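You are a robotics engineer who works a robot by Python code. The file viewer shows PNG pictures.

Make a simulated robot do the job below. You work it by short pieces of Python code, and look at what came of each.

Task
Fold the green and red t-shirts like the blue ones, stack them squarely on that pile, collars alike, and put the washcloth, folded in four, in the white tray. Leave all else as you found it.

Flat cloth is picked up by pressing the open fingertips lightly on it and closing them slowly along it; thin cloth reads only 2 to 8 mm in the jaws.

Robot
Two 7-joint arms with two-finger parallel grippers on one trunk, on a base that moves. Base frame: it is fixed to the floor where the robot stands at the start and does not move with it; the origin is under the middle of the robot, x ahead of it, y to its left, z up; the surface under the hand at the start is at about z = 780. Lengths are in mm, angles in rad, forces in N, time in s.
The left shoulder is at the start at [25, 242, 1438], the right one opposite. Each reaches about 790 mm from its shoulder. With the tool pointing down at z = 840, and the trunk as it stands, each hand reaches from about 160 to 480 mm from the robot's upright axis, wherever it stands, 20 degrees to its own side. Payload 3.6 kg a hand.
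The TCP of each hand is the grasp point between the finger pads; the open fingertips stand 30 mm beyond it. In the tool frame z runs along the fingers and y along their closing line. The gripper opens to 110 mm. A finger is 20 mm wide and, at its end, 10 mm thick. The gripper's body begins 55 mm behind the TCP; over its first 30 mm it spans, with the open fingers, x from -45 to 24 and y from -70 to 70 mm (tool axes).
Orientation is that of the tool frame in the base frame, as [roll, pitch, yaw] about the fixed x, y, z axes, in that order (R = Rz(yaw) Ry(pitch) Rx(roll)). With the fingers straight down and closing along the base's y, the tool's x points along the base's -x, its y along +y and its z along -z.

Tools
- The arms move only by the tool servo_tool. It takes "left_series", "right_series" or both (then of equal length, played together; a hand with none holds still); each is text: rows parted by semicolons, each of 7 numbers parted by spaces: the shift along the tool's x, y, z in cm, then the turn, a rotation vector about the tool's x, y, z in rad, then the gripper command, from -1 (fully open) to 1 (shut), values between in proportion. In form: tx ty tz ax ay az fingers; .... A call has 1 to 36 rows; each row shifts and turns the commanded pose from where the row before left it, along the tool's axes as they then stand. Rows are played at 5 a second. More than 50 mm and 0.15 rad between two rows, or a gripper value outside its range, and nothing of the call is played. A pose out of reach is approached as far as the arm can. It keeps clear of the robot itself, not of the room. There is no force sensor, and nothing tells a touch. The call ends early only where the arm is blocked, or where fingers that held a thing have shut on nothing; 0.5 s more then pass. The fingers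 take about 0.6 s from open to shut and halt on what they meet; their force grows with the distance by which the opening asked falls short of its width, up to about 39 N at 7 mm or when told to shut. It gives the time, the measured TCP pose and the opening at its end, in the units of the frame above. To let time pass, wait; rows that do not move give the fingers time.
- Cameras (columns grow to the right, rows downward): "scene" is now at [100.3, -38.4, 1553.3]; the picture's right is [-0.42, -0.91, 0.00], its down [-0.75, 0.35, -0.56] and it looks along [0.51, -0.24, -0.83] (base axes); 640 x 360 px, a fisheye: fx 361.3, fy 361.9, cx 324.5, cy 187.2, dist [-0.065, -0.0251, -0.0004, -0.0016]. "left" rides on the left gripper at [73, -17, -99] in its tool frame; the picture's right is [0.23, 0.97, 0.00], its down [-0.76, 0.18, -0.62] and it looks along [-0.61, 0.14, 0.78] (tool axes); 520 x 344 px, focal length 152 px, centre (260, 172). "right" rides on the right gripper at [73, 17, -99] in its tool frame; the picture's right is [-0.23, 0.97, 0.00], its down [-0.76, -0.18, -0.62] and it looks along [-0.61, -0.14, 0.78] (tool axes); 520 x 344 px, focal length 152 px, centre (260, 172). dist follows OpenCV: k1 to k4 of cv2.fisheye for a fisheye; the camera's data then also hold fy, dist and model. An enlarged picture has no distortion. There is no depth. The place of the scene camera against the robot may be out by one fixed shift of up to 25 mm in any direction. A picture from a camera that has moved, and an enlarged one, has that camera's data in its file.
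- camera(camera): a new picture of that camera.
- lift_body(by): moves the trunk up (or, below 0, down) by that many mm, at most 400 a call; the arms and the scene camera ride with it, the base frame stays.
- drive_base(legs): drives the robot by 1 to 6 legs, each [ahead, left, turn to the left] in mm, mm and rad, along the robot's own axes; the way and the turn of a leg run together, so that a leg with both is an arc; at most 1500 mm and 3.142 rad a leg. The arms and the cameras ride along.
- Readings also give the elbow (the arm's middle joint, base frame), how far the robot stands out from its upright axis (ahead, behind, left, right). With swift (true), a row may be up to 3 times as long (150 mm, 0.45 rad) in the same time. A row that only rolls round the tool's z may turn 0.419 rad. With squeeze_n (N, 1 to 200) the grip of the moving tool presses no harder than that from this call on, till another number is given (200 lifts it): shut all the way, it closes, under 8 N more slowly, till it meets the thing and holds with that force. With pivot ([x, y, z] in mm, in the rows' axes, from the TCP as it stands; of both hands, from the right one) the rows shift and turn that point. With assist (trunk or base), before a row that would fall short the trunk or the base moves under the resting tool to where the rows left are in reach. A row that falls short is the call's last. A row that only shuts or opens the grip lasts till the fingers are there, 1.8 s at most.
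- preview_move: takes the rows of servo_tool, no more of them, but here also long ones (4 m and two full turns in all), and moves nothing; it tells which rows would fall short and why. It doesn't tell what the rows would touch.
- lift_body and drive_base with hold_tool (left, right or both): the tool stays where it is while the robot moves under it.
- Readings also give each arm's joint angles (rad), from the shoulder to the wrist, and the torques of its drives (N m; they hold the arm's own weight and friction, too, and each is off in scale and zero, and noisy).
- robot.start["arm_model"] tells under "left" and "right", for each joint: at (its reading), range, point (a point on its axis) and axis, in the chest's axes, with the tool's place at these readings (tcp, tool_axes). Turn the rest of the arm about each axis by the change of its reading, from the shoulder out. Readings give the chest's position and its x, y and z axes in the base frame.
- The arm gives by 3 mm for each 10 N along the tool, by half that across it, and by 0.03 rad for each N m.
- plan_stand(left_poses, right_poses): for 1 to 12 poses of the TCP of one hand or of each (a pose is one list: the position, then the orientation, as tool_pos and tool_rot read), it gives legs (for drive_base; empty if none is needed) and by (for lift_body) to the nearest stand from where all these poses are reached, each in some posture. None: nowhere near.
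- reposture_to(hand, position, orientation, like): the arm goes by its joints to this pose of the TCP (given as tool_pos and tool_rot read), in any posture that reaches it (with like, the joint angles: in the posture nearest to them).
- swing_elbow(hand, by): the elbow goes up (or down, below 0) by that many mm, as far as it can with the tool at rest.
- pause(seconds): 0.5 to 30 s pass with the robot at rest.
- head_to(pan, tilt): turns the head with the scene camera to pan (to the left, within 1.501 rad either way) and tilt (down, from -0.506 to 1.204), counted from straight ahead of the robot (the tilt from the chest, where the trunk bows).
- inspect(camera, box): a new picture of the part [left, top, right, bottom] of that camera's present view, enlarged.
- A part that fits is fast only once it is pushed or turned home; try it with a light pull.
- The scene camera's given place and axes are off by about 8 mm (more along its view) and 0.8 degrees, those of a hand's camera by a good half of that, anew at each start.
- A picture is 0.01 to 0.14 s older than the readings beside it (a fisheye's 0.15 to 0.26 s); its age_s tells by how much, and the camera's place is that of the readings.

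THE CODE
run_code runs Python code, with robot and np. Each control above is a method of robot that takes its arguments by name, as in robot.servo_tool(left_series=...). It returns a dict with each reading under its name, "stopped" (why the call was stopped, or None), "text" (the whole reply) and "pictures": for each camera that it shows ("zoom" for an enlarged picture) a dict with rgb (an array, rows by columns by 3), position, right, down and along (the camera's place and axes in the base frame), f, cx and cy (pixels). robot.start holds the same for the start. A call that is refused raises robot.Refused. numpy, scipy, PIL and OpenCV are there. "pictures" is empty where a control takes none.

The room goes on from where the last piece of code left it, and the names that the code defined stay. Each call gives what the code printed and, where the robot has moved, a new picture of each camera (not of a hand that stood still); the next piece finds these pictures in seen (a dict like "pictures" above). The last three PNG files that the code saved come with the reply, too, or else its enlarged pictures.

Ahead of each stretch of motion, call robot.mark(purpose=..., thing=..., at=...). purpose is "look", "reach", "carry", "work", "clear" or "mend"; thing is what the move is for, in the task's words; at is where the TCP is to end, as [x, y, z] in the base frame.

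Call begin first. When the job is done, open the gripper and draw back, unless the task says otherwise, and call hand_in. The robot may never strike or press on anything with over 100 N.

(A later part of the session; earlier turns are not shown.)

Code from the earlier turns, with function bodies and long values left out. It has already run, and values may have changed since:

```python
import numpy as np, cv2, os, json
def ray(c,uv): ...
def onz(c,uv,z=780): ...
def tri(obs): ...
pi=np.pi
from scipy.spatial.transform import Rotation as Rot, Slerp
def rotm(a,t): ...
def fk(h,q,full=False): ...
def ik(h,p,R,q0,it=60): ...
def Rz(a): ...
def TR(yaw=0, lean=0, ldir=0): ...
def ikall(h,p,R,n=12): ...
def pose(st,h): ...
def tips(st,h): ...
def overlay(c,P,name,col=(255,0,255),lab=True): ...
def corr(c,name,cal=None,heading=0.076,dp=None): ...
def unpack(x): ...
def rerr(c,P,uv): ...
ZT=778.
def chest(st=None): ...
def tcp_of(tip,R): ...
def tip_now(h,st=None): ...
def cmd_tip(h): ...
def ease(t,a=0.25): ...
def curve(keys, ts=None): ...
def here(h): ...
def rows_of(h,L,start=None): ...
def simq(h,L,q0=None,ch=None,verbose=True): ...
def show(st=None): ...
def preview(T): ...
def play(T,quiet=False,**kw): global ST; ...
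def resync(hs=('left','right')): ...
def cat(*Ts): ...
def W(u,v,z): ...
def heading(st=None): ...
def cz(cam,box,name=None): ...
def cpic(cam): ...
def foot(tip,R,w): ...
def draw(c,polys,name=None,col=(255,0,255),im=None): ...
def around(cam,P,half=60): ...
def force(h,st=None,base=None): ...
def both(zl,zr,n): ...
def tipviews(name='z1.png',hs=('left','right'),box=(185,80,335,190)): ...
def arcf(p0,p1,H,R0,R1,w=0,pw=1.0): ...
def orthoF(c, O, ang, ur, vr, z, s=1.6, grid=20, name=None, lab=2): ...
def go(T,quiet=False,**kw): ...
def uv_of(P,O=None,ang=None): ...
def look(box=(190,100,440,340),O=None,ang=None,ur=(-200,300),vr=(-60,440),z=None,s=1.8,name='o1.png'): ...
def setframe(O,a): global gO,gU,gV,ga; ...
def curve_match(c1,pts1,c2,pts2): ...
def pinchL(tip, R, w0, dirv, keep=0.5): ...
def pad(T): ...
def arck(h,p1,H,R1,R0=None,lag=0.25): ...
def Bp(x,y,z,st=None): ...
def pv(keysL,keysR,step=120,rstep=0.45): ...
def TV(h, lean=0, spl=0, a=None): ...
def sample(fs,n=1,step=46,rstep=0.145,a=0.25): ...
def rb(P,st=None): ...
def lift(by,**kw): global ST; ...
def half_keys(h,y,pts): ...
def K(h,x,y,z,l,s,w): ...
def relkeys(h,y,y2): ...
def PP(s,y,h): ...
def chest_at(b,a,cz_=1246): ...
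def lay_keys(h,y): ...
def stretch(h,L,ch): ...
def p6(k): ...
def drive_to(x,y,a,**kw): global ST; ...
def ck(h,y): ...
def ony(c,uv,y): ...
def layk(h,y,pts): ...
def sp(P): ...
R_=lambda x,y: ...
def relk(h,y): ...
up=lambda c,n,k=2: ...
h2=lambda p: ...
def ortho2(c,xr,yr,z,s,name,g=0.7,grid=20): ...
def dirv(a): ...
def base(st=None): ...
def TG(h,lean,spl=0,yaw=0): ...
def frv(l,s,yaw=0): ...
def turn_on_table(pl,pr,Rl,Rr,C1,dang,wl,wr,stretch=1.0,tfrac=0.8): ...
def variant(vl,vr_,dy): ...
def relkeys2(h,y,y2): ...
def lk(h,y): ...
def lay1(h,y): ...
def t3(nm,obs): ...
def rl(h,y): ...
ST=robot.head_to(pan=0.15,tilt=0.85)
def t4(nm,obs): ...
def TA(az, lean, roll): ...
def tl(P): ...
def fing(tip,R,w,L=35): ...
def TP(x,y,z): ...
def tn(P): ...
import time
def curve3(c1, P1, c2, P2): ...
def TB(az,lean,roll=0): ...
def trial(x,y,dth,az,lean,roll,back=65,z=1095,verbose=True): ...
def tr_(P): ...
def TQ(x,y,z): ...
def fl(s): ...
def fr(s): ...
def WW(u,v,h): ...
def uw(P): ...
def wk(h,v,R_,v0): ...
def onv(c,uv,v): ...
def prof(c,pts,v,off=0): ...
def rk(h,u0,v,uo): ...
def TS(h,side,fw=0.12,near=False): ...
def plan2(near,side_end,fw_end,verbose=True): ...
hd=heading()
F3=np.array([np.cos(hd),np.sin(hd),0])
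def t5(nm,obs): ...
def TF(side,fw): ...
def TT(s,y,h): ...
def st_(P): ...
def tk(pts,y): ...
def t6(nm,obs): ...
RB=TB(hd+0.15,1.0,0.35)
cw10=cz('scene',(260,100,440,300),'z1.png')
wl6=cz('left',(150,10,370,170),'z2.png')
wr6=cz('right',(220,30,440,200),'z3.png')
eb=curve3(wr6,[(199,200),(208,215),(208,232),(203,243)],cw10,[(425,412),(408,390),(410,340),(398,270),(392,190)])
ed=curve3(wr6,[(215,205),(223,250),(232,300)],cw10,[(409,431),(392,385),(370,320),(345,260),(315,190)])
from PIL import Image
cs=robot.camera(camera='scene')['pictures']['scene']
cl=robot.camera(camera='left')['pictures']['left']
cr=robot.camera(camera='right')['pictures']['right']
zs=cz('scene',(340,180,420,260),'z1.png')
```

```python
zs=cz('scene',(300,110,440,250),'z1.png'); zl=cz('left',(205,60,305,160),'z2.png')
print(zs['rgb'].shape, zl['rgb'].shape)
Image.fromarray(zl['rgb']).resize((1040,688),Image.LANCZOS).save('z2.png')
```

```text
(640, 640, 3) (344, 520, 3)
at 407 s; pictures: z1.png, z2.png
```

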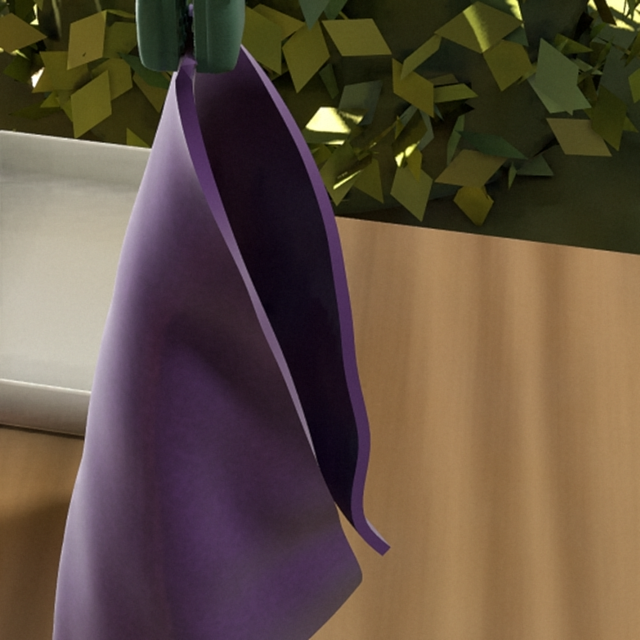

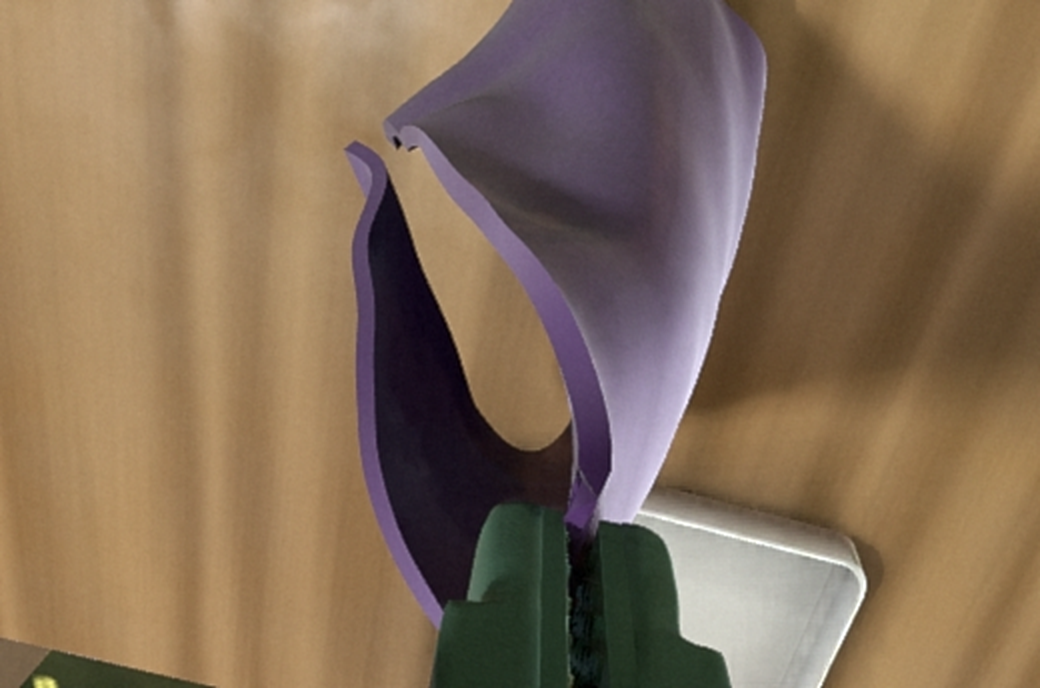

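```python
PB_s=[(385,550),(361,522),(361,470),(363,430),(350,370),(343,300),(330,220),(300,140)]
PB_l=np.array([(350,147),(372,160),(379,185),(366,225),(361,255),(366,320),(366,420),(378,500),(405,570),(435,615)])/2
print('B edge'); EB=curve3(zs,PB_s,zl,PB_l); print([round(p[2]-ZT) for p in EB])
PD_s=[(361,575),(340,510),(315,450),(285,375),(255,300),(225,230),(195,150)]
PD_l=np.array([(390,130),(400,143),(410,133),(430,150),(465,195),(520,255),(560,320),(590,400),(597,460)])/2
print('D edge'); ED=curve3(zs,PD_s,zl,PD_l); print([round(p[2]-ZT) for p in ED])
```

```text
B edge
(385, 550) [ 784. -443.  889.] [494.2 -22.1] 0.1
(361, 522) [ 787. -434.  899.] [498.6 -13.7] 1.6
(361, 470) [ 777. -429.  941.] [489.7  -7.7] 0.1
(363, 430) [ 766. -427.  976.] [478.5  -4.7] 0.1
(350, 370) [ 759. -420. 1011.] [472.3   2.9] 0.1
(343, 300) [ 751. -415. 1048.] [465.1   8.6] 0.0
(330, 220) [ 779. -407. 1049.] [494.   13.9] 0.1
(300, 140) [ 739. -400. 1113.] [454.5  25.2] 0.0
[111, 121, 163, 198, 233, 270, 271, 335]
D edge
(361, 575) [ 779. -436.  877.] [490.2 -15.1] 0.1
(340, 510) [ 767. -425.  931.] [479.3  -2.3] 0.1
(315, 450) [ 763. -414.  965.] [477.    9.1] 0.1
(285, 375) [ 761. -401. 1000.] [476.7  21.3] 0.1
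(255, 300) [ 759. -391. 1033.] [475.2  32.4] 0.1
(225, 230) [ 759. -381. 1059.] [476.5  42.4] 0.1
(195, 150) [ 764. -370. 1081.] [482.5  52.2] 0.1
[99, 153, 187, 222, 255, 281, 303]
at 407 s; pictures: none, as the robot has not moved
```

```python
def Rr(R): return Rz(-hd)@R
print(Rr(RB).round(3))
P1=Bp(444,-17,ZT+238)
T=sample({'right':curve([here('right'),(P1,RB,30)])},n=4)
robot.mark(purpose='mend',thing='washcloth',at=[float(x) for x in tcp_of(P1,RB)])
go(T)
```

```text
[[-0.451 -0.324  0.832]
 [-0.415  0.901  0.126]
 [-0.79  -0.289 -0.54 ]]
left tip [ 782.  -365.3 1105. ] cmd [ 780.8 -365.5 1105. ] w 3.0 q [1.6, 0.302, -1.204, 1.477, 2.36, -2.327, 1.993] tq [15.27, 0.47, 6.63, 0.51, -0.02, 0.03, -0.08]
right tip [ 733.8 -443.3 1015.8] cmd [ 733.1 -443.2 1016. ] w 30.7 q [0.229, -0.065, -0.778, 2.281, 2.059, 1.871, 2.628] tq [4.69, -4.18, 0.01, 5.14, -0.28, -0.52, 0.05]
at 408 s; pictures: scene, right
```

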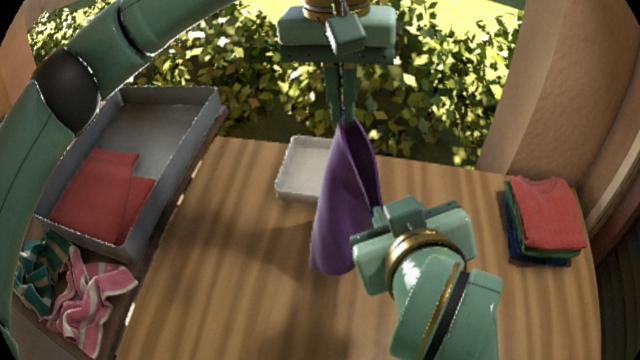

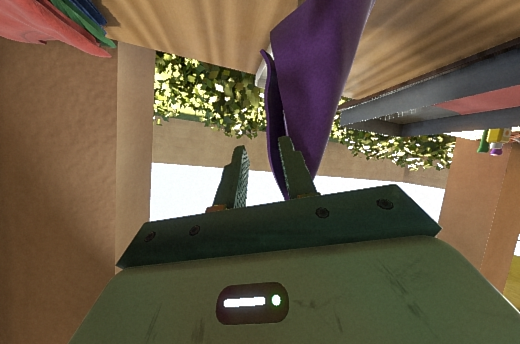

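```python
zr=cz('right',(180,20,380,200),'z3.png'); zl2=cz('left',(195,20,315,160),'z2.png')
Image.fromarray(zr['rgb']).resize((1040,688),Image.LANCZOS).save('z3.png')
Image.fromarray(zl2['rgb']).resize((1040,688),Image.LANCZOS).save('z2.png')
```

```text
at 410 s; pictures: z3.png, z2.png
```

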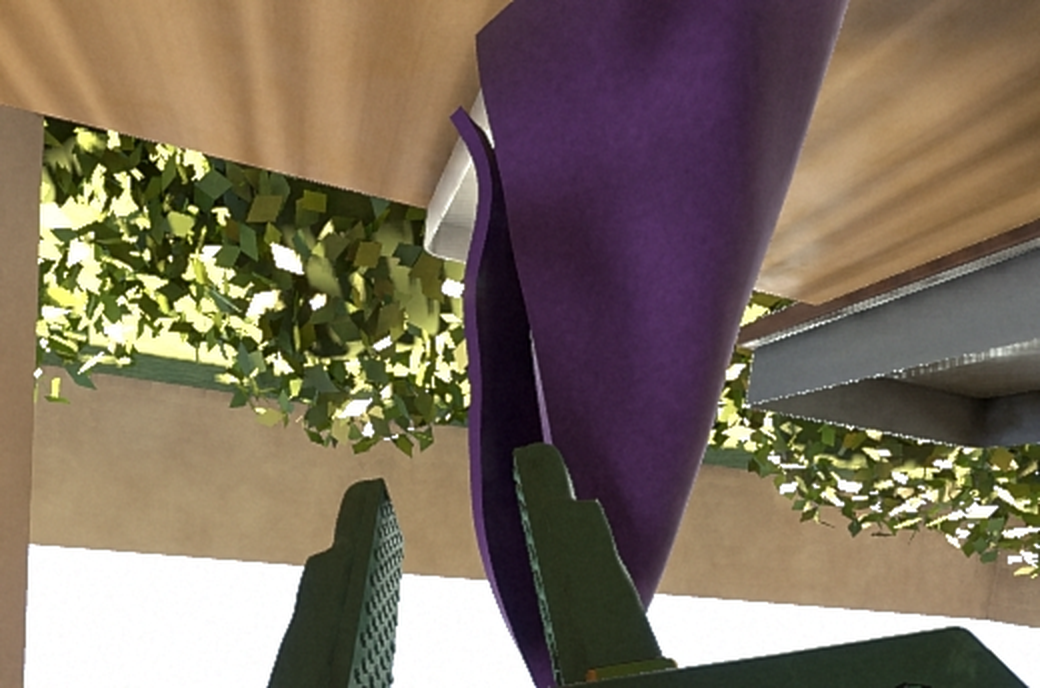

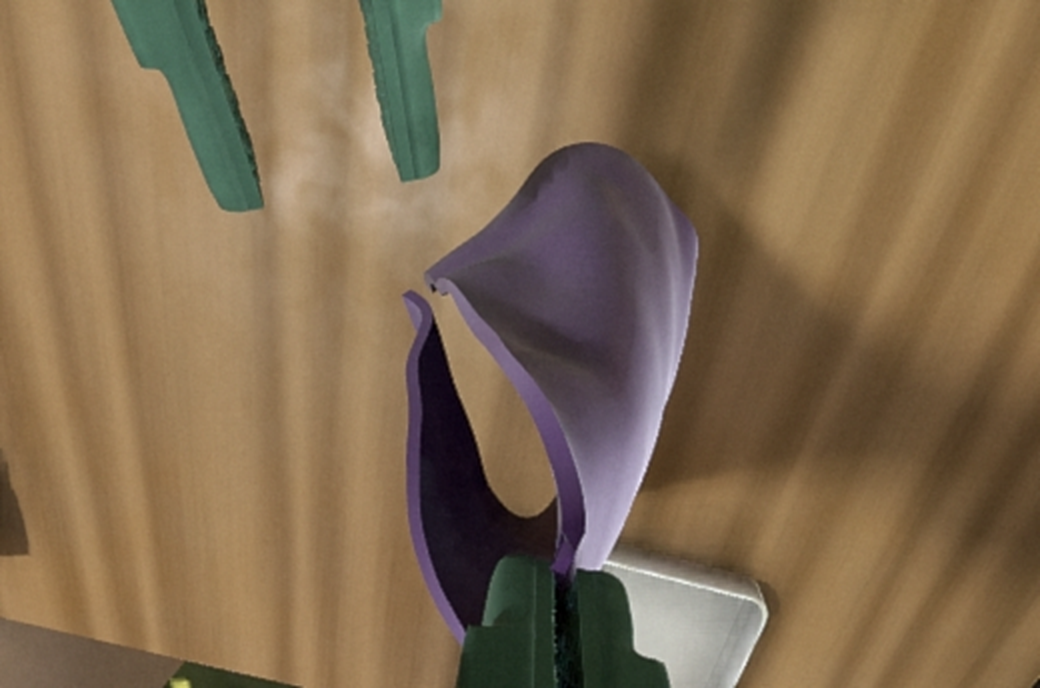

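```python
cr0=corr(cr,'right',heading=hd)
im=cr['rgb'][105:200,285:345].astype(float); im=np.clip((im/255)**0.6*255,0,255).astype(np.uint8)
im=cv2.resize(im,None,fx=10,fy=10,interpolation=cv2.INTER_CUBIC); Image.fromarray(im).save('z1.png')
```

```text
at 410 s; pictures: z1.png
```

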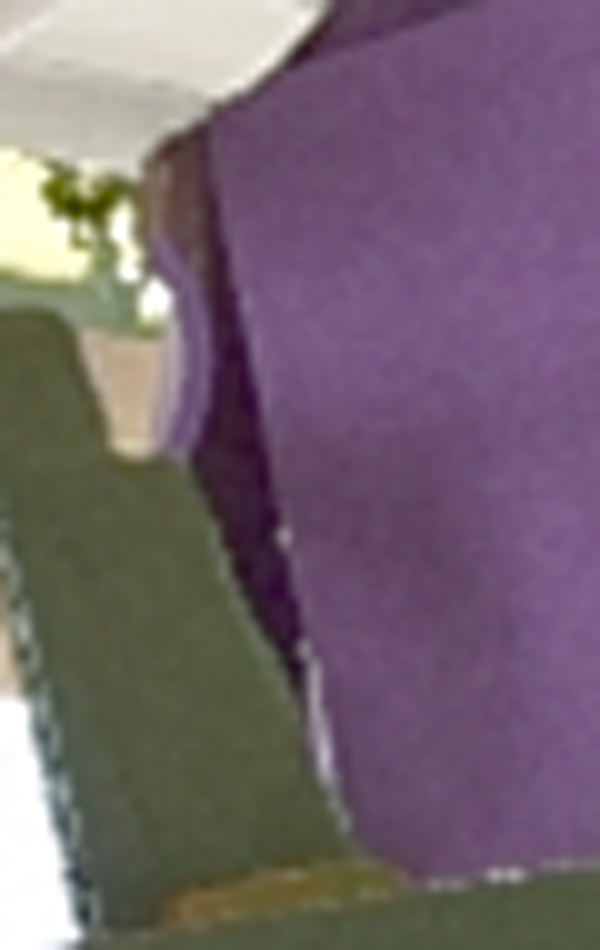

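```python
f10=lambda L:[(285+x/10-0.45,105+y/10-0.45) for x,y in L]
D0=f10([(210,120),(235,280),(275,460),(305,650),(345,830)])
Dn=np.array([(476,36),(480,75),(497,170),(515,260),(535,350),(550,440),(565,520)])/2
ED=curve3(cr0,D0,zr,Dn); print([round(p[2]-ZT) for p in ED])
B0=f10([(160,245),(195,320),(195,390),(175,450)])
Bn=np.array([(456,113),(480,145),(486,175),(482,215),(470,270),(470,310),(476,380),(474,470),(485,560),(510,635),(535,680)])/2
EB=curve3(cr0,B0,zr,Bn); print([round(p[2]-ZT) for p in EB])
tipR=tip_now('right',ST); RR=pose(ST,'right')[1]
print('D tool',[(RR.T@(p-tipR)).round(0) for p in ED]); print('B tool',[(RR.T@(p-tipR)).round(0) for p in EB])
# B edge upper part: rays of the present right picture cut at x=490,505
for uv in Bn:
    d=ray(zr,uv); p=zr['position']; o=[]
    for X in (485,505):
        t=(X-rb(p)[0])/(d@F3); Q=p+t*d; o.append((rb(Q)[1],round(Q[2]-ZT),(RR.T@(Q-tipR)).round(0)))
    print(o)
```

```text
(305.55, 116.55) [ 790. -429.  877.] [501.3  -9.1] 0.1
(308.05, 132.55) [ 787. -422.  902.] [499.8  -1.7] 0.1
(312.05, 150.55) [ 777. -417.  931.] [489.7   4. ] 0.1
(315.05, 169.55) [ 781. -403.  961.] [495.5  17.9] 0.1
(319.05, 187.55) [ 766. -403.  988.] [480.6  20. ] 0.1
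[99, 124, 153, 183, 210]
(300.55, 129.05) [ 832. -409.  888.] [545.5   6.5] 0.2
(304.05, 136.55) [ 800. -420.  907.] [513.  -1.] 0.1
(304.05, 143.55) [ 793. -422.  919.] [505.9  -2.9] 0.1
(302.05, 149.55) [ 796. -423.  930.] [508.8  -3.6] 0.1
[110, 129, 141, 152]
D tool [array([ 81.,  28., 123.]), array([ 59.,  28., 110.]), array([38., 28., 86.]), array([ 6., 30., 77.]), array([-10.,  29.,  50.])]
B tool [array([ 46.,  24., 156.]), array([ 49.,  23., 118.]), array([ 43.,  20., 105.]), array([ 34.,  16., 102.])]
[(-18.4, 123, array([73., 18., 96.])), (-15.0, 110, array([ 73.,  18., 120.]))]
[(-10.1, 130, array([64., 23., 93.])), (-5.9, 118, array([ 63.,  24., 117.]))]
[(-7.3, 138, array([56., 24., 89.])), (-2.7, 127, array([ 55.,  25., 112.]))]
[(-7.3, 150, array([47., 20., 83.])), (-2.7, 140, array([ 44.,  21., 105.]))]
[(-9.3, 167, array([35., 14., 73.])), (-4.9, 158, array([31., 14., 95.]))]
[(-8.0, 178, array([25., 12., 67.])), (-3.4, 171, array([20., 11., 88.]))]
[(-3.7, 199, array([ 7., 10., 57.])), (1.3, 194, array([-0.,  9., 77.]))]
[(-1.2, 227, array([-16.,   4.,  42.])), (4.0, 225, array([-26.,   3.,  60.]))]
[(5.7, 255, array([-42.,   2.,  27.])), (11.7, 256, array([-54.,   1.,  44.]))]
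[(17.3, 280, array([-66.,   6.,  16.])), (24.6, 283, array([-81.,   5.,  31.]))]
[(28.2, 295, array([-82.,  11.,   9.])), (36.6, 300, array([-99.,  11.,  24.]))]
at 410 s; pictures: none, as the robot has not moved
```

```python
t0=cmd_tip('right')
tl=lambda x,y,z:t0+RB@np.array([x,y,z],float)
ks=[here('right'),(tl(0,0,60),RB,30),(tl(3,0,95),RB,30),(tl(24,3,110),RB,30),(tl(44,9,122),RB,30),(tl(58,12,126),RB,30)]
T=sample({'right':curve(ks)},n=11)
robot.mark(purpose='mend',thing='washcloth',at=[float(x) for x in tcp_of(ks[-1][0],RB)])
go(T)
```

```text
left tip [ 781.9 -364.9 1104.7] cmd [ 780.8 -365.5 1105. ] w 3.0 q [1.599, 0.302, -1.204, 1.477, 2.36, -2.327, 1.991] tq [15.75, 0.81, 6.64, 0.79, 0.07, 0.0, -0.02]
right tip [ 808.1 -431.8  898.4] cmd [ 807.1 -432.3  898.6] w 30.7 q [0.188, -0.08, -0.604, 1.834, 2.351, 1.227, 2.941] tq [5.72, -4.07, 0.68, 6.96, -0.27, -0.56, 0.01]
at 413 s; pictures: scene, right
```

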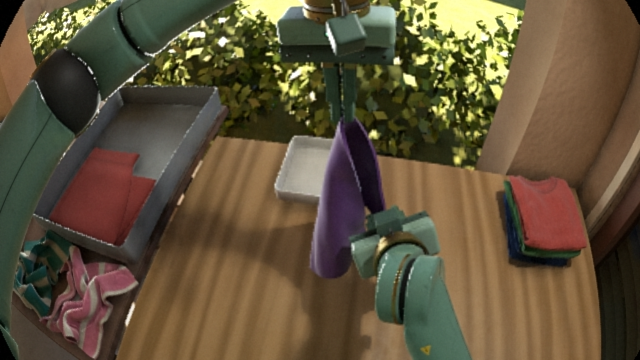

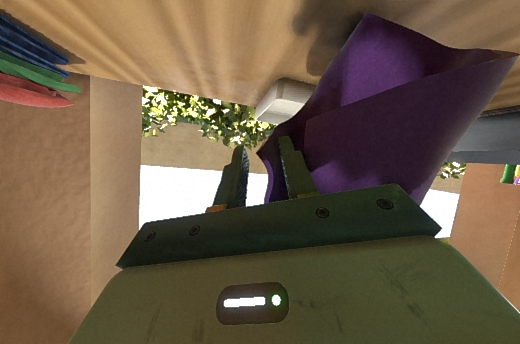

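```python
zr=cz('right',(190,80,340,200)); zl2=cz('left',(195,40,315,160)); zs=cz('scene',(300,150,440,290),'z1.png')
Image.fromarray(zr['rgb']).resize((1040,688),Image.LANCZOS).save('z3.png')
Image.fromarray(zl2['rgb']).resize((1040,688),Image.LANCZOS).save('z2.png')
```

```text
at 413 s; pictures: z1.png, z3.png, z2.png
```

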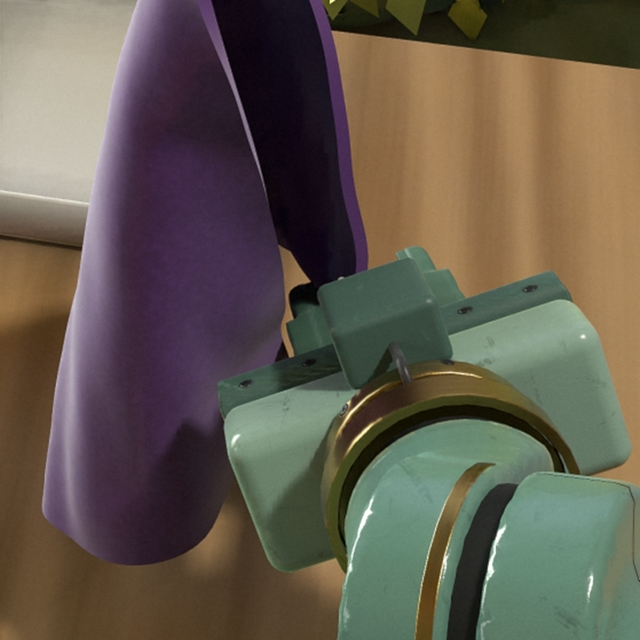

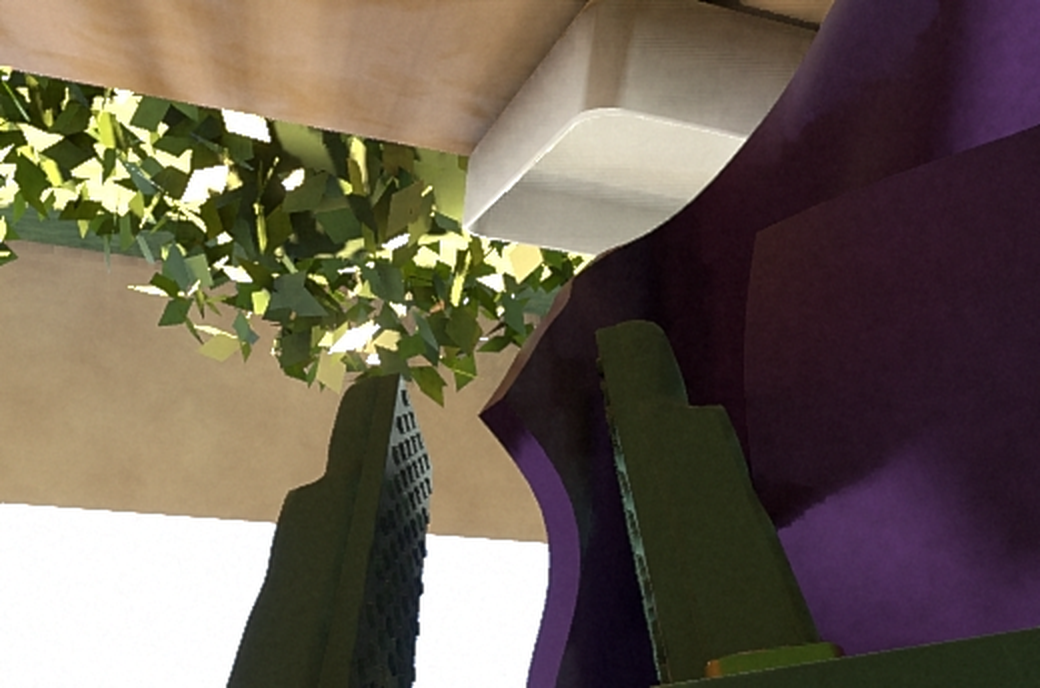

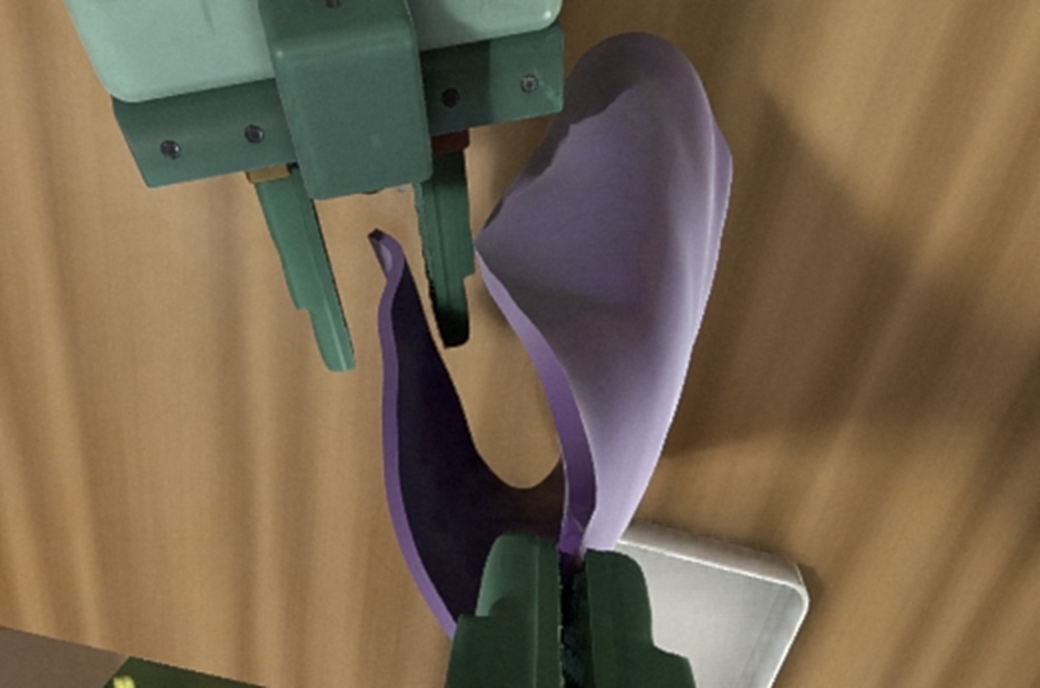

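```python
tipR=tip_now('right',ST); RR=pose(ST,'right')[1]
h2=lambda x,y:(x/2,y/2)
Bq=t6('B',[(zr,h2(490,410)),(zl2,h2(376,235))]); print(RR.T@(Bq-tipR))
Lf=t6('Lfinger',[(zr,h2(630,325)),(zl2,h2(455,344))]); print(RR.T@(Lf-tipR))
Rf=t6('Rfinger',[(zr,h2(380,378)),(zl2,h2(343,368))]); print(RR.T@(Rf-tipR))
E=curve3(zr,[h2(530,340),h2(575,280),h2(620,248),h2(680,205)],zl2,np.array([(376,235),(400,250),(420,295),(450,370),(480,445),(510,485)])/2)
print([(RR.T@(p-tipR)).round(0) for p in E])
```

```text
B [489.7 -23.9] 123.8 [0.9 0.9]
[ 14.742   0.054 -27.925]
Lfinger [522.    5.1] 105.5 [1.7 1.7]
[ 2.675 20.85  12.571]
Rfinger [536.6 -34.4] 118.3 [0.6 0.6]
[  2.275 -23.182  12.63 ]
(265.0, 170.0) [ 786. -437.  891.] [497.2 -16.8] 0.0
(287.5, 140.0) [ 815. -419.  876.] [528.2  -2. ] 0.0
(310.0, 124.0) [ 855. -392.  859.] [570.7  20.2] 0.0
(340.0, 102.5) [ 868. -376.  844.] [585.2  35. ] 4.2
[array([ 17.,   7., -15.]), array([ 9., 15., 21.]), array([-6., 26., 69.]), array([-7., 39., 90.])]
at 413 s; pictures: none, as the robot has not moved
```

```python
t0=cmd_tip('right')
L=[(tl(1,1.5,-2),RB,22),(tl(1.5,3,-4),RB,14),(tl(2,4,-5),RB,6),(tl(2,4,-5),RB,0),(tl(2,4,-5),RB,0)]
robot.mark(purpose='mend',thing='washcloth',at=[float(x) for x in tcp_of(L[-1][0],RB)])
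go({'right':L})
zr=cz('right',(190,80,340,200)); zl2=cz('left',(195,40,315,160))
Image.fromarray(zr['rgb']).resize((1040,688),Image.LANCZOS).save('z3.png')
Image.fromarray(zl2['rgb']).resize((1040,688),Image.LANCZOS).save('z2.png')
```

```text
left tip [ 781.9 -365.  1104.7] cmd [ 780.8 -365.5 1105. ] w 3.0 q [1.599, 0.302, -1.204, 1.477, 2.36, -2.327, 1.991] tq [15.89, 0.85, 6.67, 0.82, 0.05, 0.01, -0.02]
right tip [ 801.  -430.9  898.3] cmd [ 800.6 -430.9  898.6] w 3.0 q [0.168, -0.082, -0.611, 1.85, 2.335, 1.222, 2.946] tq [5.64, -4.93, 0.12, 7.17, -0.45, -0.5, 0.02]
at 415 s; pictures: scene, right, z3.png, z2.png
```

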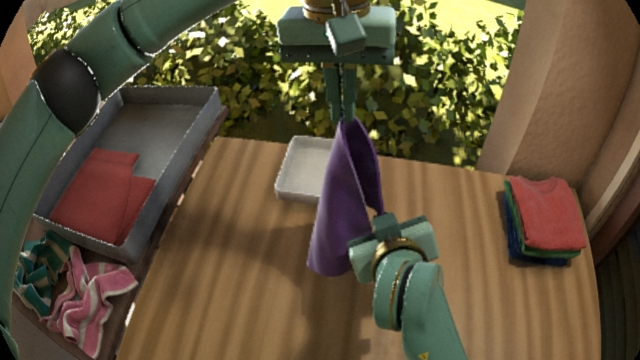

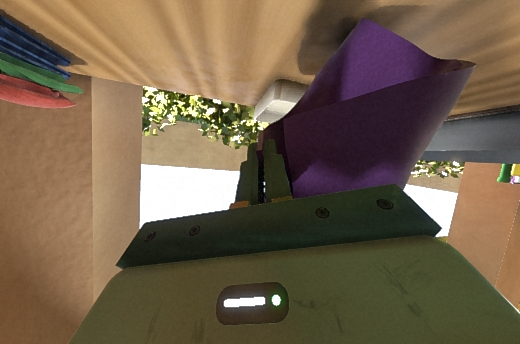

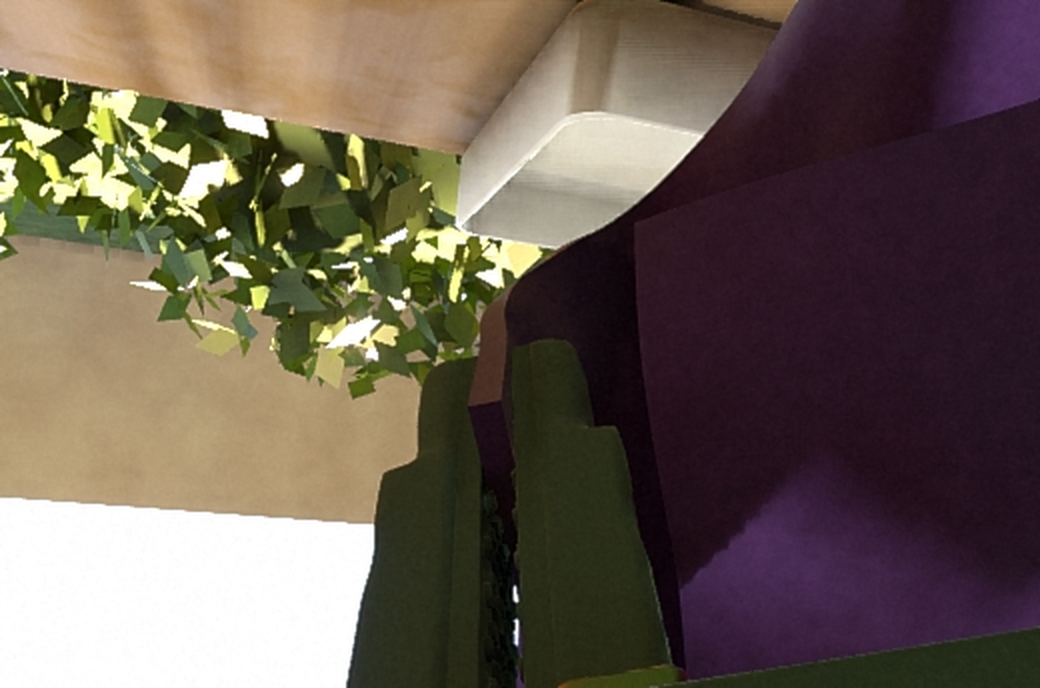

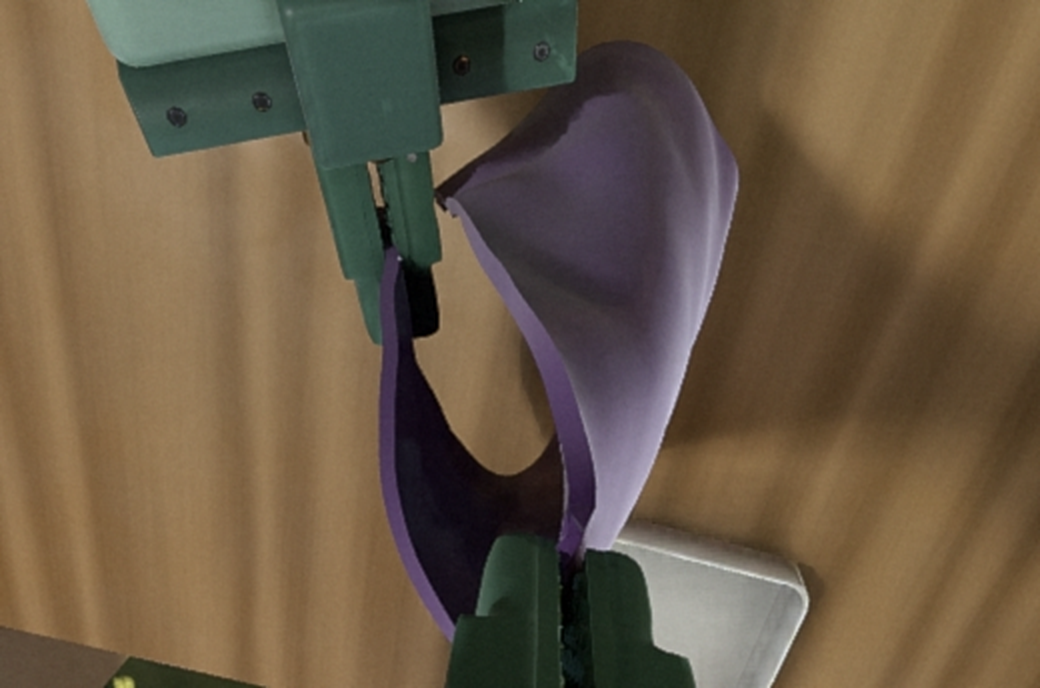

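```python
for uv in [(215,138),(180,210),(150,280),(120,355)]: print(rb(onz(corr(cs,'scene',heading=hd),uv,779.5)),end=' ')
print('tray',[tuple(rb(TT(s,y,0))) for s,y in((-5,-90),(-5,90),(165,90),(165,-90))])
def pair(C,az,u,h,half,lean,spl,w=0,dl=0):
    U=np.array([np.cos(az),np.sin(az),0]); Lw=np.array([-np.sin(az),np.cos(az),0]); c=np.r_[np.asarray(C)[:2],ZT+h]+u*U+dl*Lw
    return {'left':(c+half*Lw,TV('left',lean,spl,az),w),'right':(c-half*Lw,TV('right',lean,spl,az),w)}
def seq(ps): return {h:[p[h] for p in ps] for h in('left','right')}
def mid(a,b_,t=0.5):
    return {h:(a[h][0]*(1-t)+b_[h][0]*t,Slerp([0,1],Rot.from_matrix([a[h][1],b_[h][1]]))(t).as_matrix(),a[h][2]) for h in a}
cur=lambda:{h:here(h) for h in('left','right')}
def foldseq(C,az):
    return [pair(C,az,u,h,108,l,0.08) for u,h,l in[(-35,260,.4),(0,247,.4),(47,205,.35),(97,145,.28),(133,88,.25),(90,60,.5),(22,22,.75),(-15,60,.7)]]
for da in (0.6,0.78):
  for cx,cy in((400,20),(400,70),(420,120)):
    C=Bp(cx,cy,0); az=hd+da; F=foldseq(C,az)
    U=np.array([np.cos(az),np.sin(az),0]); Lw=np.array([-np.sin(az),np.cos(az),0])
    E=C+64*U+115*Lw
    P=[pair(E,az-pi/2,0,70,48,.15,.15),pair(E,az-pi/2,0,5,48,.15,.15)]
    ps=[mid(cur(),F[0])]+F+[mid(F[-1],P[0])]+P
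    print(da,cx,cy,'E',rb(E),preview(seq(ps))[:420],'\n')
```

```text
[786.6 402.4] [556.1 402. ] [381.6 404.2] [209.6 415.8] tray [(606.1, 18.2), (610.2, 198.1), (780.2, 194.2), (776.1, 14.3)]
0.6 400 20 E [387.9 151.1] left hand would fall short: row 9 (row 9: the arm would meet the robot's body; short by 11.0 mm and 0.017 rad; another posture of the arm reaches the last pose; with assist the robot looks for a place from which the rows are in reach)
right hand would fall short: row 8, 9, 10, 12 (row 8: the arm would meet the robot's body; short by 55.0 mm and 0.157 rad; another posture of the arm reaches the last pose; with assist  

0.6 400 70 E [387.9 201.1] left hand would fall short: row 2, 3 (row 2: joint 4 at its end (1 is at the shoulder); short by 18.0 mm and 0.087 rad; another posture of the arm reaches the last pose; with assist the robot looks for a place from which the rows are in reach)
right hand would fall short: row 8, 9, 10, 11, 12 (row 8: the arm would meet the robot's body; short by 52.0 mm and 0.157 rad; the last pose is in reach with the trunk moved by 

0.6 420 120 E [407.9 251.1] left hand would fall short: row 2, 3 (row 2: joint 4 at its end (1 is at the shoulder); short by 24.0 mm and 0.105 rad; another posture of the arm reaches the last pose; with assist the robot looks for a place from which the rows are in reach)
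right hand would fall short: row 6, 8, 9, 10, 11, 12 (row 6: joint 2, 5 at its end (1 is at the shoulder); short by 24.0 mm and 0.017 rad; no clear posture reaches the last pos 

0.78 400 20 E [364.6 146.8] left hand would fall short: row 2, 9, 10, 11 (row 2: the arm would meet the robot's body; short by 11.0 mm and 0.052 rad; another posture of the arm reaches the last pose; with assist the robot looks for a place from which the rows are in reach)
right hand would fall short: row 8, 9, 10, 11, 12 (row 8: the arm would meet the robot's body; short by 72.0 mm and 0.209 rad; another posture of the arm reaches the last pos 

0.78 400 70 E [364.6 196.8] left hand would fall short: row 2, 9 (row 2: joint 4 at its end (1 is at the shoulder); short by 3.0 mm and 0.017 rad; another posture of the arm reaches the last pose; with assist the robot looks for a place from which the rows are in reach)
right hand would fall short: row 7, 8, 9, 10, 11, 12 (row 7: the arm would meet the robot's body; short by 5.0 mm and 0.017 rad; another posture of the arm reaches the last pose 

0.78 420 120 E [384.6 246.8] left hand would fall short: row 2, 3 (row 2: joint 4 at its end (1 is at the shoulder); short by 16.0 mm and 0.052 rad; another posture of the arm reaches the last pose; with assist the robot looks for a place from which the rows are in reach)
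right hand would fall short: row 6, 7, 8, 9, 10, 11, 12 (row 6: joint 2, 5 at its end (1 is at the shoulder); short by 60.0 mm and 0.035 rad; no clear posture reaches the last
at 415 s; pictures: scene
```

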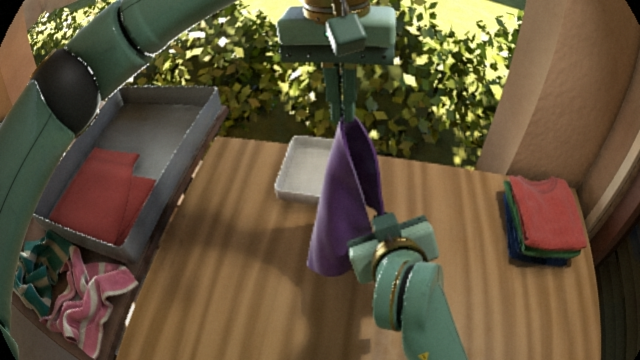

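```python
import re
def brief(t):
    if 'every row is in reach' in t: return 'OK'
    return ' | '.join(l[:5]+' '+re.search(r'row [\d, ]+',l).group(0)+' '+(re.search(r'short by [\d.]+',l).group(0) if 'short by' in l else '') for l in t.split('\n') if 'fall short' in l)
for da in (-0.6,-0.45,-0.3,0,0.3,0.45):
  for cx,cy in((410,-80),(410,0),(410,60),(460,-80),(460,0)):
    C=Bp(cx,cy,0); az=hd+da; F=foldseq(C,az)
    ps=[mid(cur(),F[0])]+F
    print(da,cx,cy,brief(preview(seq(ps))))
```

```text
-0.6 410 -80 right row 2, 3, 4, 5, 9  short by 97.0
-0.6 410 0 right row 2, 3, 4, 5, 9  short by 95.0
-0.6 410 60 right row 2, 3, 4, 5, 9  short by 94.0
-0.6 460 -80 left  row 6  short by 24.0 | right row 2, 3, 4, 5, 7  short by 78.0
-0.6 460 0 right row 2, 3, 4, 5  short by 72.0
-0.45 410 -80 right row 2, 3  short by 58.0
-0.45 410 0 right row 2, 3, 4, 5, 9  short by 81.0
-0.45 410 60 right row 2, 3, 4, 5, 9  short by 80.0
-0.45 460 -80 left  row 6  short by 3.0
-0.45 460 0 right row 2, 3, 4, 5  short by 62.0
-0.3 410 -80 right row 2  short by 58.0
-0.3 410 0 right row 2  short by 5.0
-0.3 410 60 right row 2, 3, 4, 5, 9  short by 69.0
-0.3 460 -80 OK
-0.3 460 0 OK
0 410 -80 right row 2  short by 18.0
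0 410 0 OK
0 410 60 OK
0 460 -80 OK
0 460 0 OK
0.3 410 -80 right row 8, 9  short by 43.0
0.3 410 0 right row 8  short by 11.0
0.3 410 60 left  row 2  short by 14.0
0.3 460 -80 right row 8, 9  short by 40.0
0.3 460 0 right row 8, 9  short by 19.0
0.45 410 -80 right row 8, 9  short by 51.0
0.45 410 0 right row 8, 9  short by 39.0
0.45 410 60 left  row 2  short by 13.0 | right row 8  short by 17.0
0.45 460 -80 right row 8, 9  short by 52.0
0.45 460 0 right row 8, 9  short by 43.0
at 415 s; pictures: scene
```

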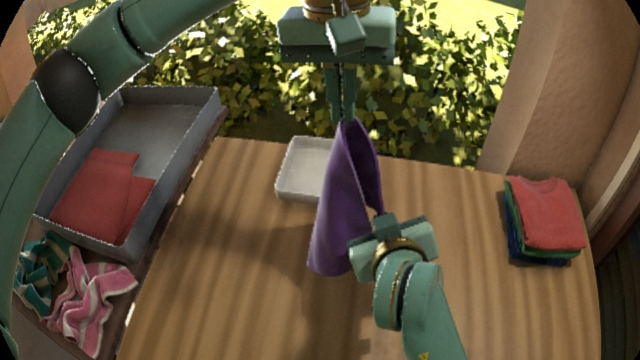

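```python
print(ST["left joints allow a turn about the tool's z of"],ST["right joints allow a turn about the tool's z of"])
for da,cx,cy,sg in((0,430,-100,1),(0,430,100,-1),(-0.3,460,80,-1),(-0.3,460,140,-1),(0.3,440,-60,1),(0.3,440,40,1),(0.2,440,-20,1),(-0.2,440,60,-1)):
    C=Bp(cx,cy,0); az=hd+da; F=foldseq(C,az)
    U=np.array([np.cos(az),np.sin(az),0]); Lw=np.array([-np.sin(az),np.cos(az),0])
    E=C+64*U+sg*115*Lw
    P=[pair(E,az-sg*pi/2*0.33,0,90,80,.3,.15),pair(E,az-sg*pi/2*0.66,0,80,60,.15,.15),pair(E,az-sg*pi/2,0,70,48,.15,.15),pair(E,az-sg*pi/2,0,5,48,.15,.15),pair(E,az-sg*pi/2,80,150,48,.25,.15)]
    ps=[mid(cur(),F[0])]+F+P
    print(da,cx,cy,sg,'E',rb(E),brief(preview(seq(ps))))
```

```text
Traceback (most recent call last):
  File "code220", line 1, in <module>
    print(ST["left joints allow a turn about the tool's z of"],ST["right joints allow a turn about the tool's z of"])
          ~~^^^^^^^^^^^^^^^^^^^^^^^^^^^^^^^^^^^^^^^^^^^^^^^^^^
KeyError: "left joints allow a turn about the tool's z of"
at 415 s; pictures: none, as the robot has not moved
```

```python
for da,cx,cy,sg in((0,430,-100,1),(0,430,100,-1),(-0.3,460,80,-1),(-0.3,460,140,-1),(0.3,440,-60,1),(0.3,440,40,1),(0.2,440,-20,1),(-0.2,440,60,-1)):
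    C=Bp(cx,cy,0); az=hd+da; F=foldseq(C,az)
    U=np.array([np.cos(az),np.sin(az),0]); Lw=np.array([-np.sin(az),np.cos(az),0])
    E=C+64*U+sg*115*Lw
    P=[pair(E,az-sg*pi/2*0.33,0,90,80,.3,.15),pair(E,az-sg*pi/2*0.66,0,80,60,.15,.15),pair(E,az-sg*pi/2,0,70,48,.15,.15),pair(E,az-sg*pi/2,0,5,48,.15,.15),pair(E,az-sg*pi/2,80,150,48,.25,.15)]
    ps=[mid(cur(),F[0])]+F+P
    print(da,cx,cy,sg,'E',rb(E),brief(preview(seq(ps))))
```

```text
0 430 -100 1 E [494.  15.] left  row 13  short by 20.0 | right row 13  short by 41.0
0 430 100 -1 E [494. -15.] left  row 12  short by 5.0 | right row 12, 13  short by 5.0
-0.3 460 80 -1 E [487.2 -48.8] left  row 13  short by 23.0
-0.3 460 140 -1 E [487.2  11.2] OK
0.3 440 -60 1 E [467.2  68.8] right row 8, 9, 12, 13  short by 36.0
0.3 440 40 1 E [467.2 168.8] right row 10, 12, 13, 14  short by 45.0
0.2 440 -20 1 E [479.9 105.4] right row 12, 13, 14  short by 30.0
-0.2 440 60 -1 E [479.9 -65.4] left  row 13  short by 56.0
at 415 s; pictures: scene
```

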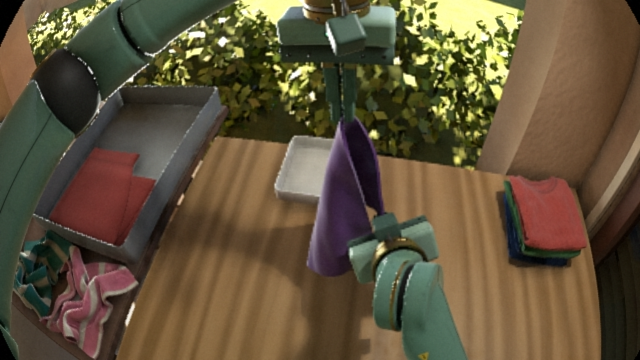

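```python
def foldseq(C,az):
    return [pair(C,az,u,h,108,l,0.08) for u,h,l in[(-30,260,.45),(0,247,.45),(47,205,.35),(97,145,.28),(133,88,.25),(90,60,.5),(22,22,.7),(-10,55,.65)]]
for da in(-0.25,-0.35,-0.45):
  for cx,cy in((420,100),(420,140),(445,100),(445,140),(445,170)):
    sg=-1
    C=Bp(cx,cy,0); az=hd+da; F=foldseq(C,az)
    U=np.array([np.cos(az),np.sin(az),0]); Lw=np.array([-np.sin(az),np.cos(az),0])
    E=C+64*U+sg*115*Lw
    P=[pair(E,az-sg*pi/2*0.33,0,90,80,.3,.15),pair(E,az-sg*pi/2*0.66,0,80,60,.15,.15),pair(E,az-sg*pi/2,0,70,48,.15,.15),pair(E,az-sg*pi/2,0,5,48,.15,.15),pair(E,az-sg*pi/2,20,100,48,.15,.15),pair(E,az-sg*pi/2*0.6,30,200,48,.3,.15),pair(Bp(560,0,0),hd,0,290,48,.5,.15)]
    ps=[mid(cur(),F[0])]+F+P
    print(da,cx,cy,'E',rb(E),'foldcorners',rb(C+130*U+127*Lw),rb(C+130*U-127*Lw),brief(preview(seq(ps))))
```

```text
-0.25 420 100 E [453.6 -27.3] foldcorners [577.4 190.9] [514.5 -55.2] right row 2, 3, 4  short by 58.0
-0.25 420 140 E [453.6  12.7] foldcorners [577.4 230.9] [514.5 -15.2] right row 2, 3, 4  short by 59.0
-0.25 445 100 E [478.6 -27.3] foldcorners [602.4 190.9] [539.5 -55.2] left  row 14  short by 86.0 | right row 2, 3, 4  short by 48.0
-0.25 445 140 E [478.6  12.7] foldcorners [602.4 230.9] [539.5 -15.2] right row 2, 3, 4  short by 51.0
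-0.25 445 170 E [478.6  42.7] foldcorners [602.4 260.9] [539.5  14.8] right row 2, 3, 4  short by 51.0
-0.35 420 100 E [440.7 -30. ] foldcorners [585.7 174.7] [498.6 -63.9] right row 2, 3, 4, 5  short by 65.0
-0.35 420 140 E [440.7  10. ] foldcorners [585.7 214.7] [498.6 -23.9] right row 2, 3, 4, 5  short by 68.0
-0.35 445 100 E [465.7 -30. ] foldcorners [610.7 174.7] [523.6 -63.9] right row 2, 3, 4  short by 55.0
-0.35 445 140 E [465.7  10. ] foldcorners [610.7 214.7] [523.6 -23.9] right row 2, 3, 4  short by 58.0
-0.35 445 170 E [465.7  40. ] foldcorners [610.7 244.7] [523.6   6.1] right row 2, 3, 4  short by 61.0
-0.45 420 100 E [427.6 -31.4] foldcorners [592.3 157.8] [481.8 -70.9] right row 2, 3, 4, 5  short by 76.0
-0.45 420 140 E [427.6   8.6] foldcorners [592.3 197.8] [481.8 -30.9] right row 2, 3, 4, 5  short by 77.0
-0.45 445 100 E [452.6 -31.4] foldcorners [617.3 157.8] [506.8 -70.9] right row 2, 3, 4, 5  short by 63.0
-0.45 445 140 E [452.6   8.6] foldcorners [617.3 197.8] [506.8 -30.9] right row 2, 3, 4, 5  short by 68.0
-0.45 445 170 E [452.6  38.6] foldcorners [617.3 227.8] [506.8  -0.9] right row 2, 3, 4  short by 70.0
at 415 s; pictures: scene
```

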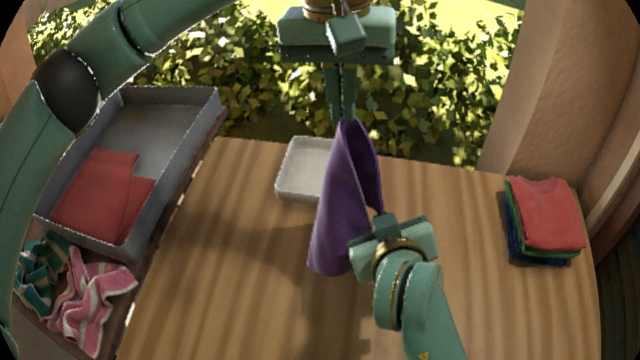

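```python
da=-0.3; C=Bp(445,130,0); az=hd+da
F=foldseq(C,az); print(preview(seq([mid(cur(),F[0])]+F))[:600])
for l0 in (0.1,0.25,0.35,0.6):
  for sp in (0.08,0.25):
    F=[pair(C,az,u,h,108,l,s) for u,h,l,s in[(-30,260,l0,sp),(0,247,l0,sp),(47,205,(l0+.3)/2,sp),(97,145,.28,.1),(133,88,.25,.08),(90,60,.5,.08),(22,22,.7,.08),(-10,55,.65,.08)]]
    print(l0,sp,brief(preview(seq([mid(cur(),F[0])]+F))))
```

```text
right hand would fall short: row 2, 3, 4 (row 2: the arm would meet the robot's body; short by 54.0 mm and 0.262 rad; another posture of the arm reaches the last pose; with assist the robot looks for a place from which the rows are in reach)
0.1 0.08 right row 2  short by 6.0
0.1 0.25 OK
0.25 0.08 OK
0.25 0.25 OK
0.35 0.08 OK
0.35 0.25 OK
0.6 0.08 right row 2, 3, 4  short by 47.0
0.6 0.25 right row 2, 3  short by 25.0
at 415 s; pictures: scene
```

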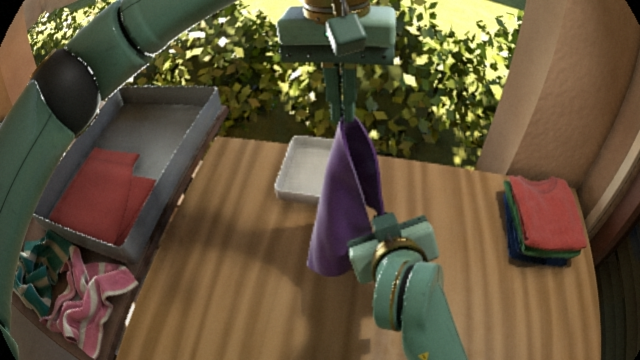

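```python
da=-0.3; Crel=(445,130)
C=Bp(*Crel,0); az=hd+da
G=pair(C,az,-30,272,106,0.25,0.08)
c0=cur()
M0=(c0['left'][0]+c0['right'][0])/2; M1=(G['left'][0]+G['right'][0])/2
d0=c0['left'][0]-c0['right'][0]; d1=G['left'][0]-G['right'][0]; n0,n1=np.linalg.norm(d0),np.linalg.norm(d1); e0,e1=d0/n0,d1/n1
om=np.arccos(e0@e1)
from scipy.interpolate import PchipInterpolator
fd=PchipInterpolator([0,.25,.7,1],[n0,188,188,n1])
def mk(h,sg):
    sl=Slerp([0,1],Rot.from_matrix([c0[h][1],G[h][1]]))
    def f(s):
        s=min(max(s,0),1); e=(np.sin((1-s)*om)*e0+np.sin(s*om)*e1)/np.sin(om); M=M0+(M1-M0)*s+np.array([0,0,22*np.sin(pi*s)])
        return (M+sg*e*fd(s)/2,sl(s).as_matrix(),0)
    return f
T=sample({'left':mk('left',1),'right':mk('right',-1)},n=18)
print(len(T['left']),preview(T)[:500])
for i in range(0,len(T['left']),3): print(rb(T['left'][i][0]),round(T['left'][i][0][2]-ZT),rb(T['right'][i][0]),round(T['right'][i][0][2]-ZT))
```

```text
18 every row is in reach
[499.5  56.5] 327 [511.1 -12.3] 122
[494.1  81.7] 326 [494.4  -8.4] 151
[483.  125.9] 329 [466.   -0.8] 192
[471.1 167.5] 321 [438.    9.9] 224
[458.3 204.3] 300 [410.9  25.4] 251
[449.4 234.6] 277 [389.2  35.4] 268
at 415 s; pictures: scene
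```

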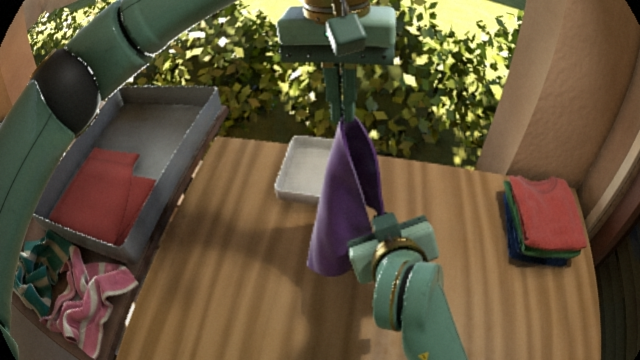

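```python
robot.mark(purpose='work',thing='washcloth',at=[float(x) for x in tcp_of(G['left'][0],G['left'][1])])
go(T)
```

```text
left tip [ 709.9 -186.3 1050.4] cmd [ 708.4 -187.  1050. ] w 3.0 q [0.941, 0.819, -0.571, 2.105, 2.169, -2.445, -0.01] tq [10.71, 4.49, 5.45, 1.84, -0.12, -0.07, -0.02]
right tip [ 670.3 -394.3 1048.3] cmd [ 668.6 -395.3 1050. ] w 3.0 q [1.29, 0.033, -1.183, 1.934, 2.859, 2.861, 2.192] tq [9.23, -1.78, 7.77, 1.42, -0.19, -0.15, -0.03]
at 419 s; pictures: scene, right, left
```

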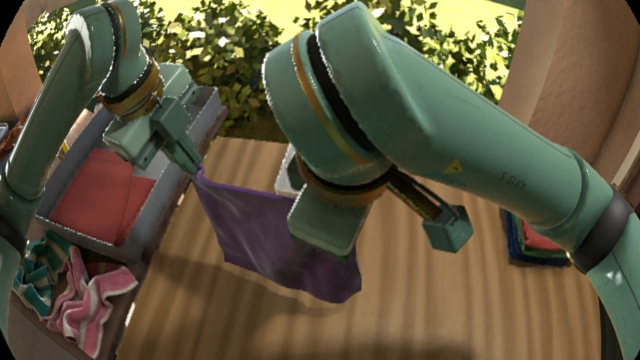

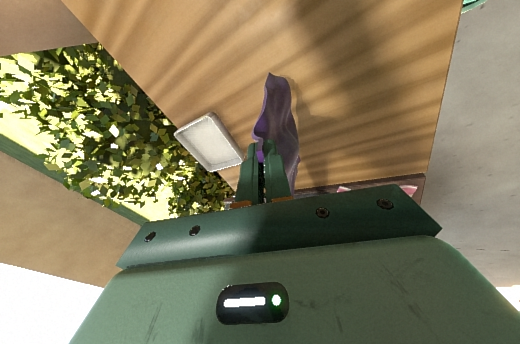

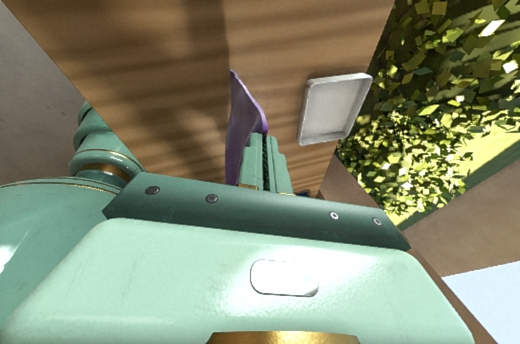

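```python
robot.mark(purpose='carry',thing='washcloth',at=[686.,-95.,1078.])
drive_to(285,-407,0.17)
b,hd=base(); F3=np.array([np.cos(hd),np.sin(hd),0]); L3=np.array([-np.sin(hd),np.cos(hd),0]); print(b,hd)
print('tray',[tuple(rb(TT(s,y,0))) for s,y in((-5,-90),(-5,90),(165,90),(165,-90))])
time.sleep(2.8)
```

```text
stopped None [288.0, -404.9, 0.169] [320.7, -401.7, 1245.9] 0.17 [490.0, 320.0, 540.0, 310.0]
[ 284.697 -407.87 ] 0.1697191346982423
tray [(600.0, -84.8), (614.7, 94.6), (784.2, 80.7), (769.5, -98.7)]
at 421 s; pictures: scene, right, left
```

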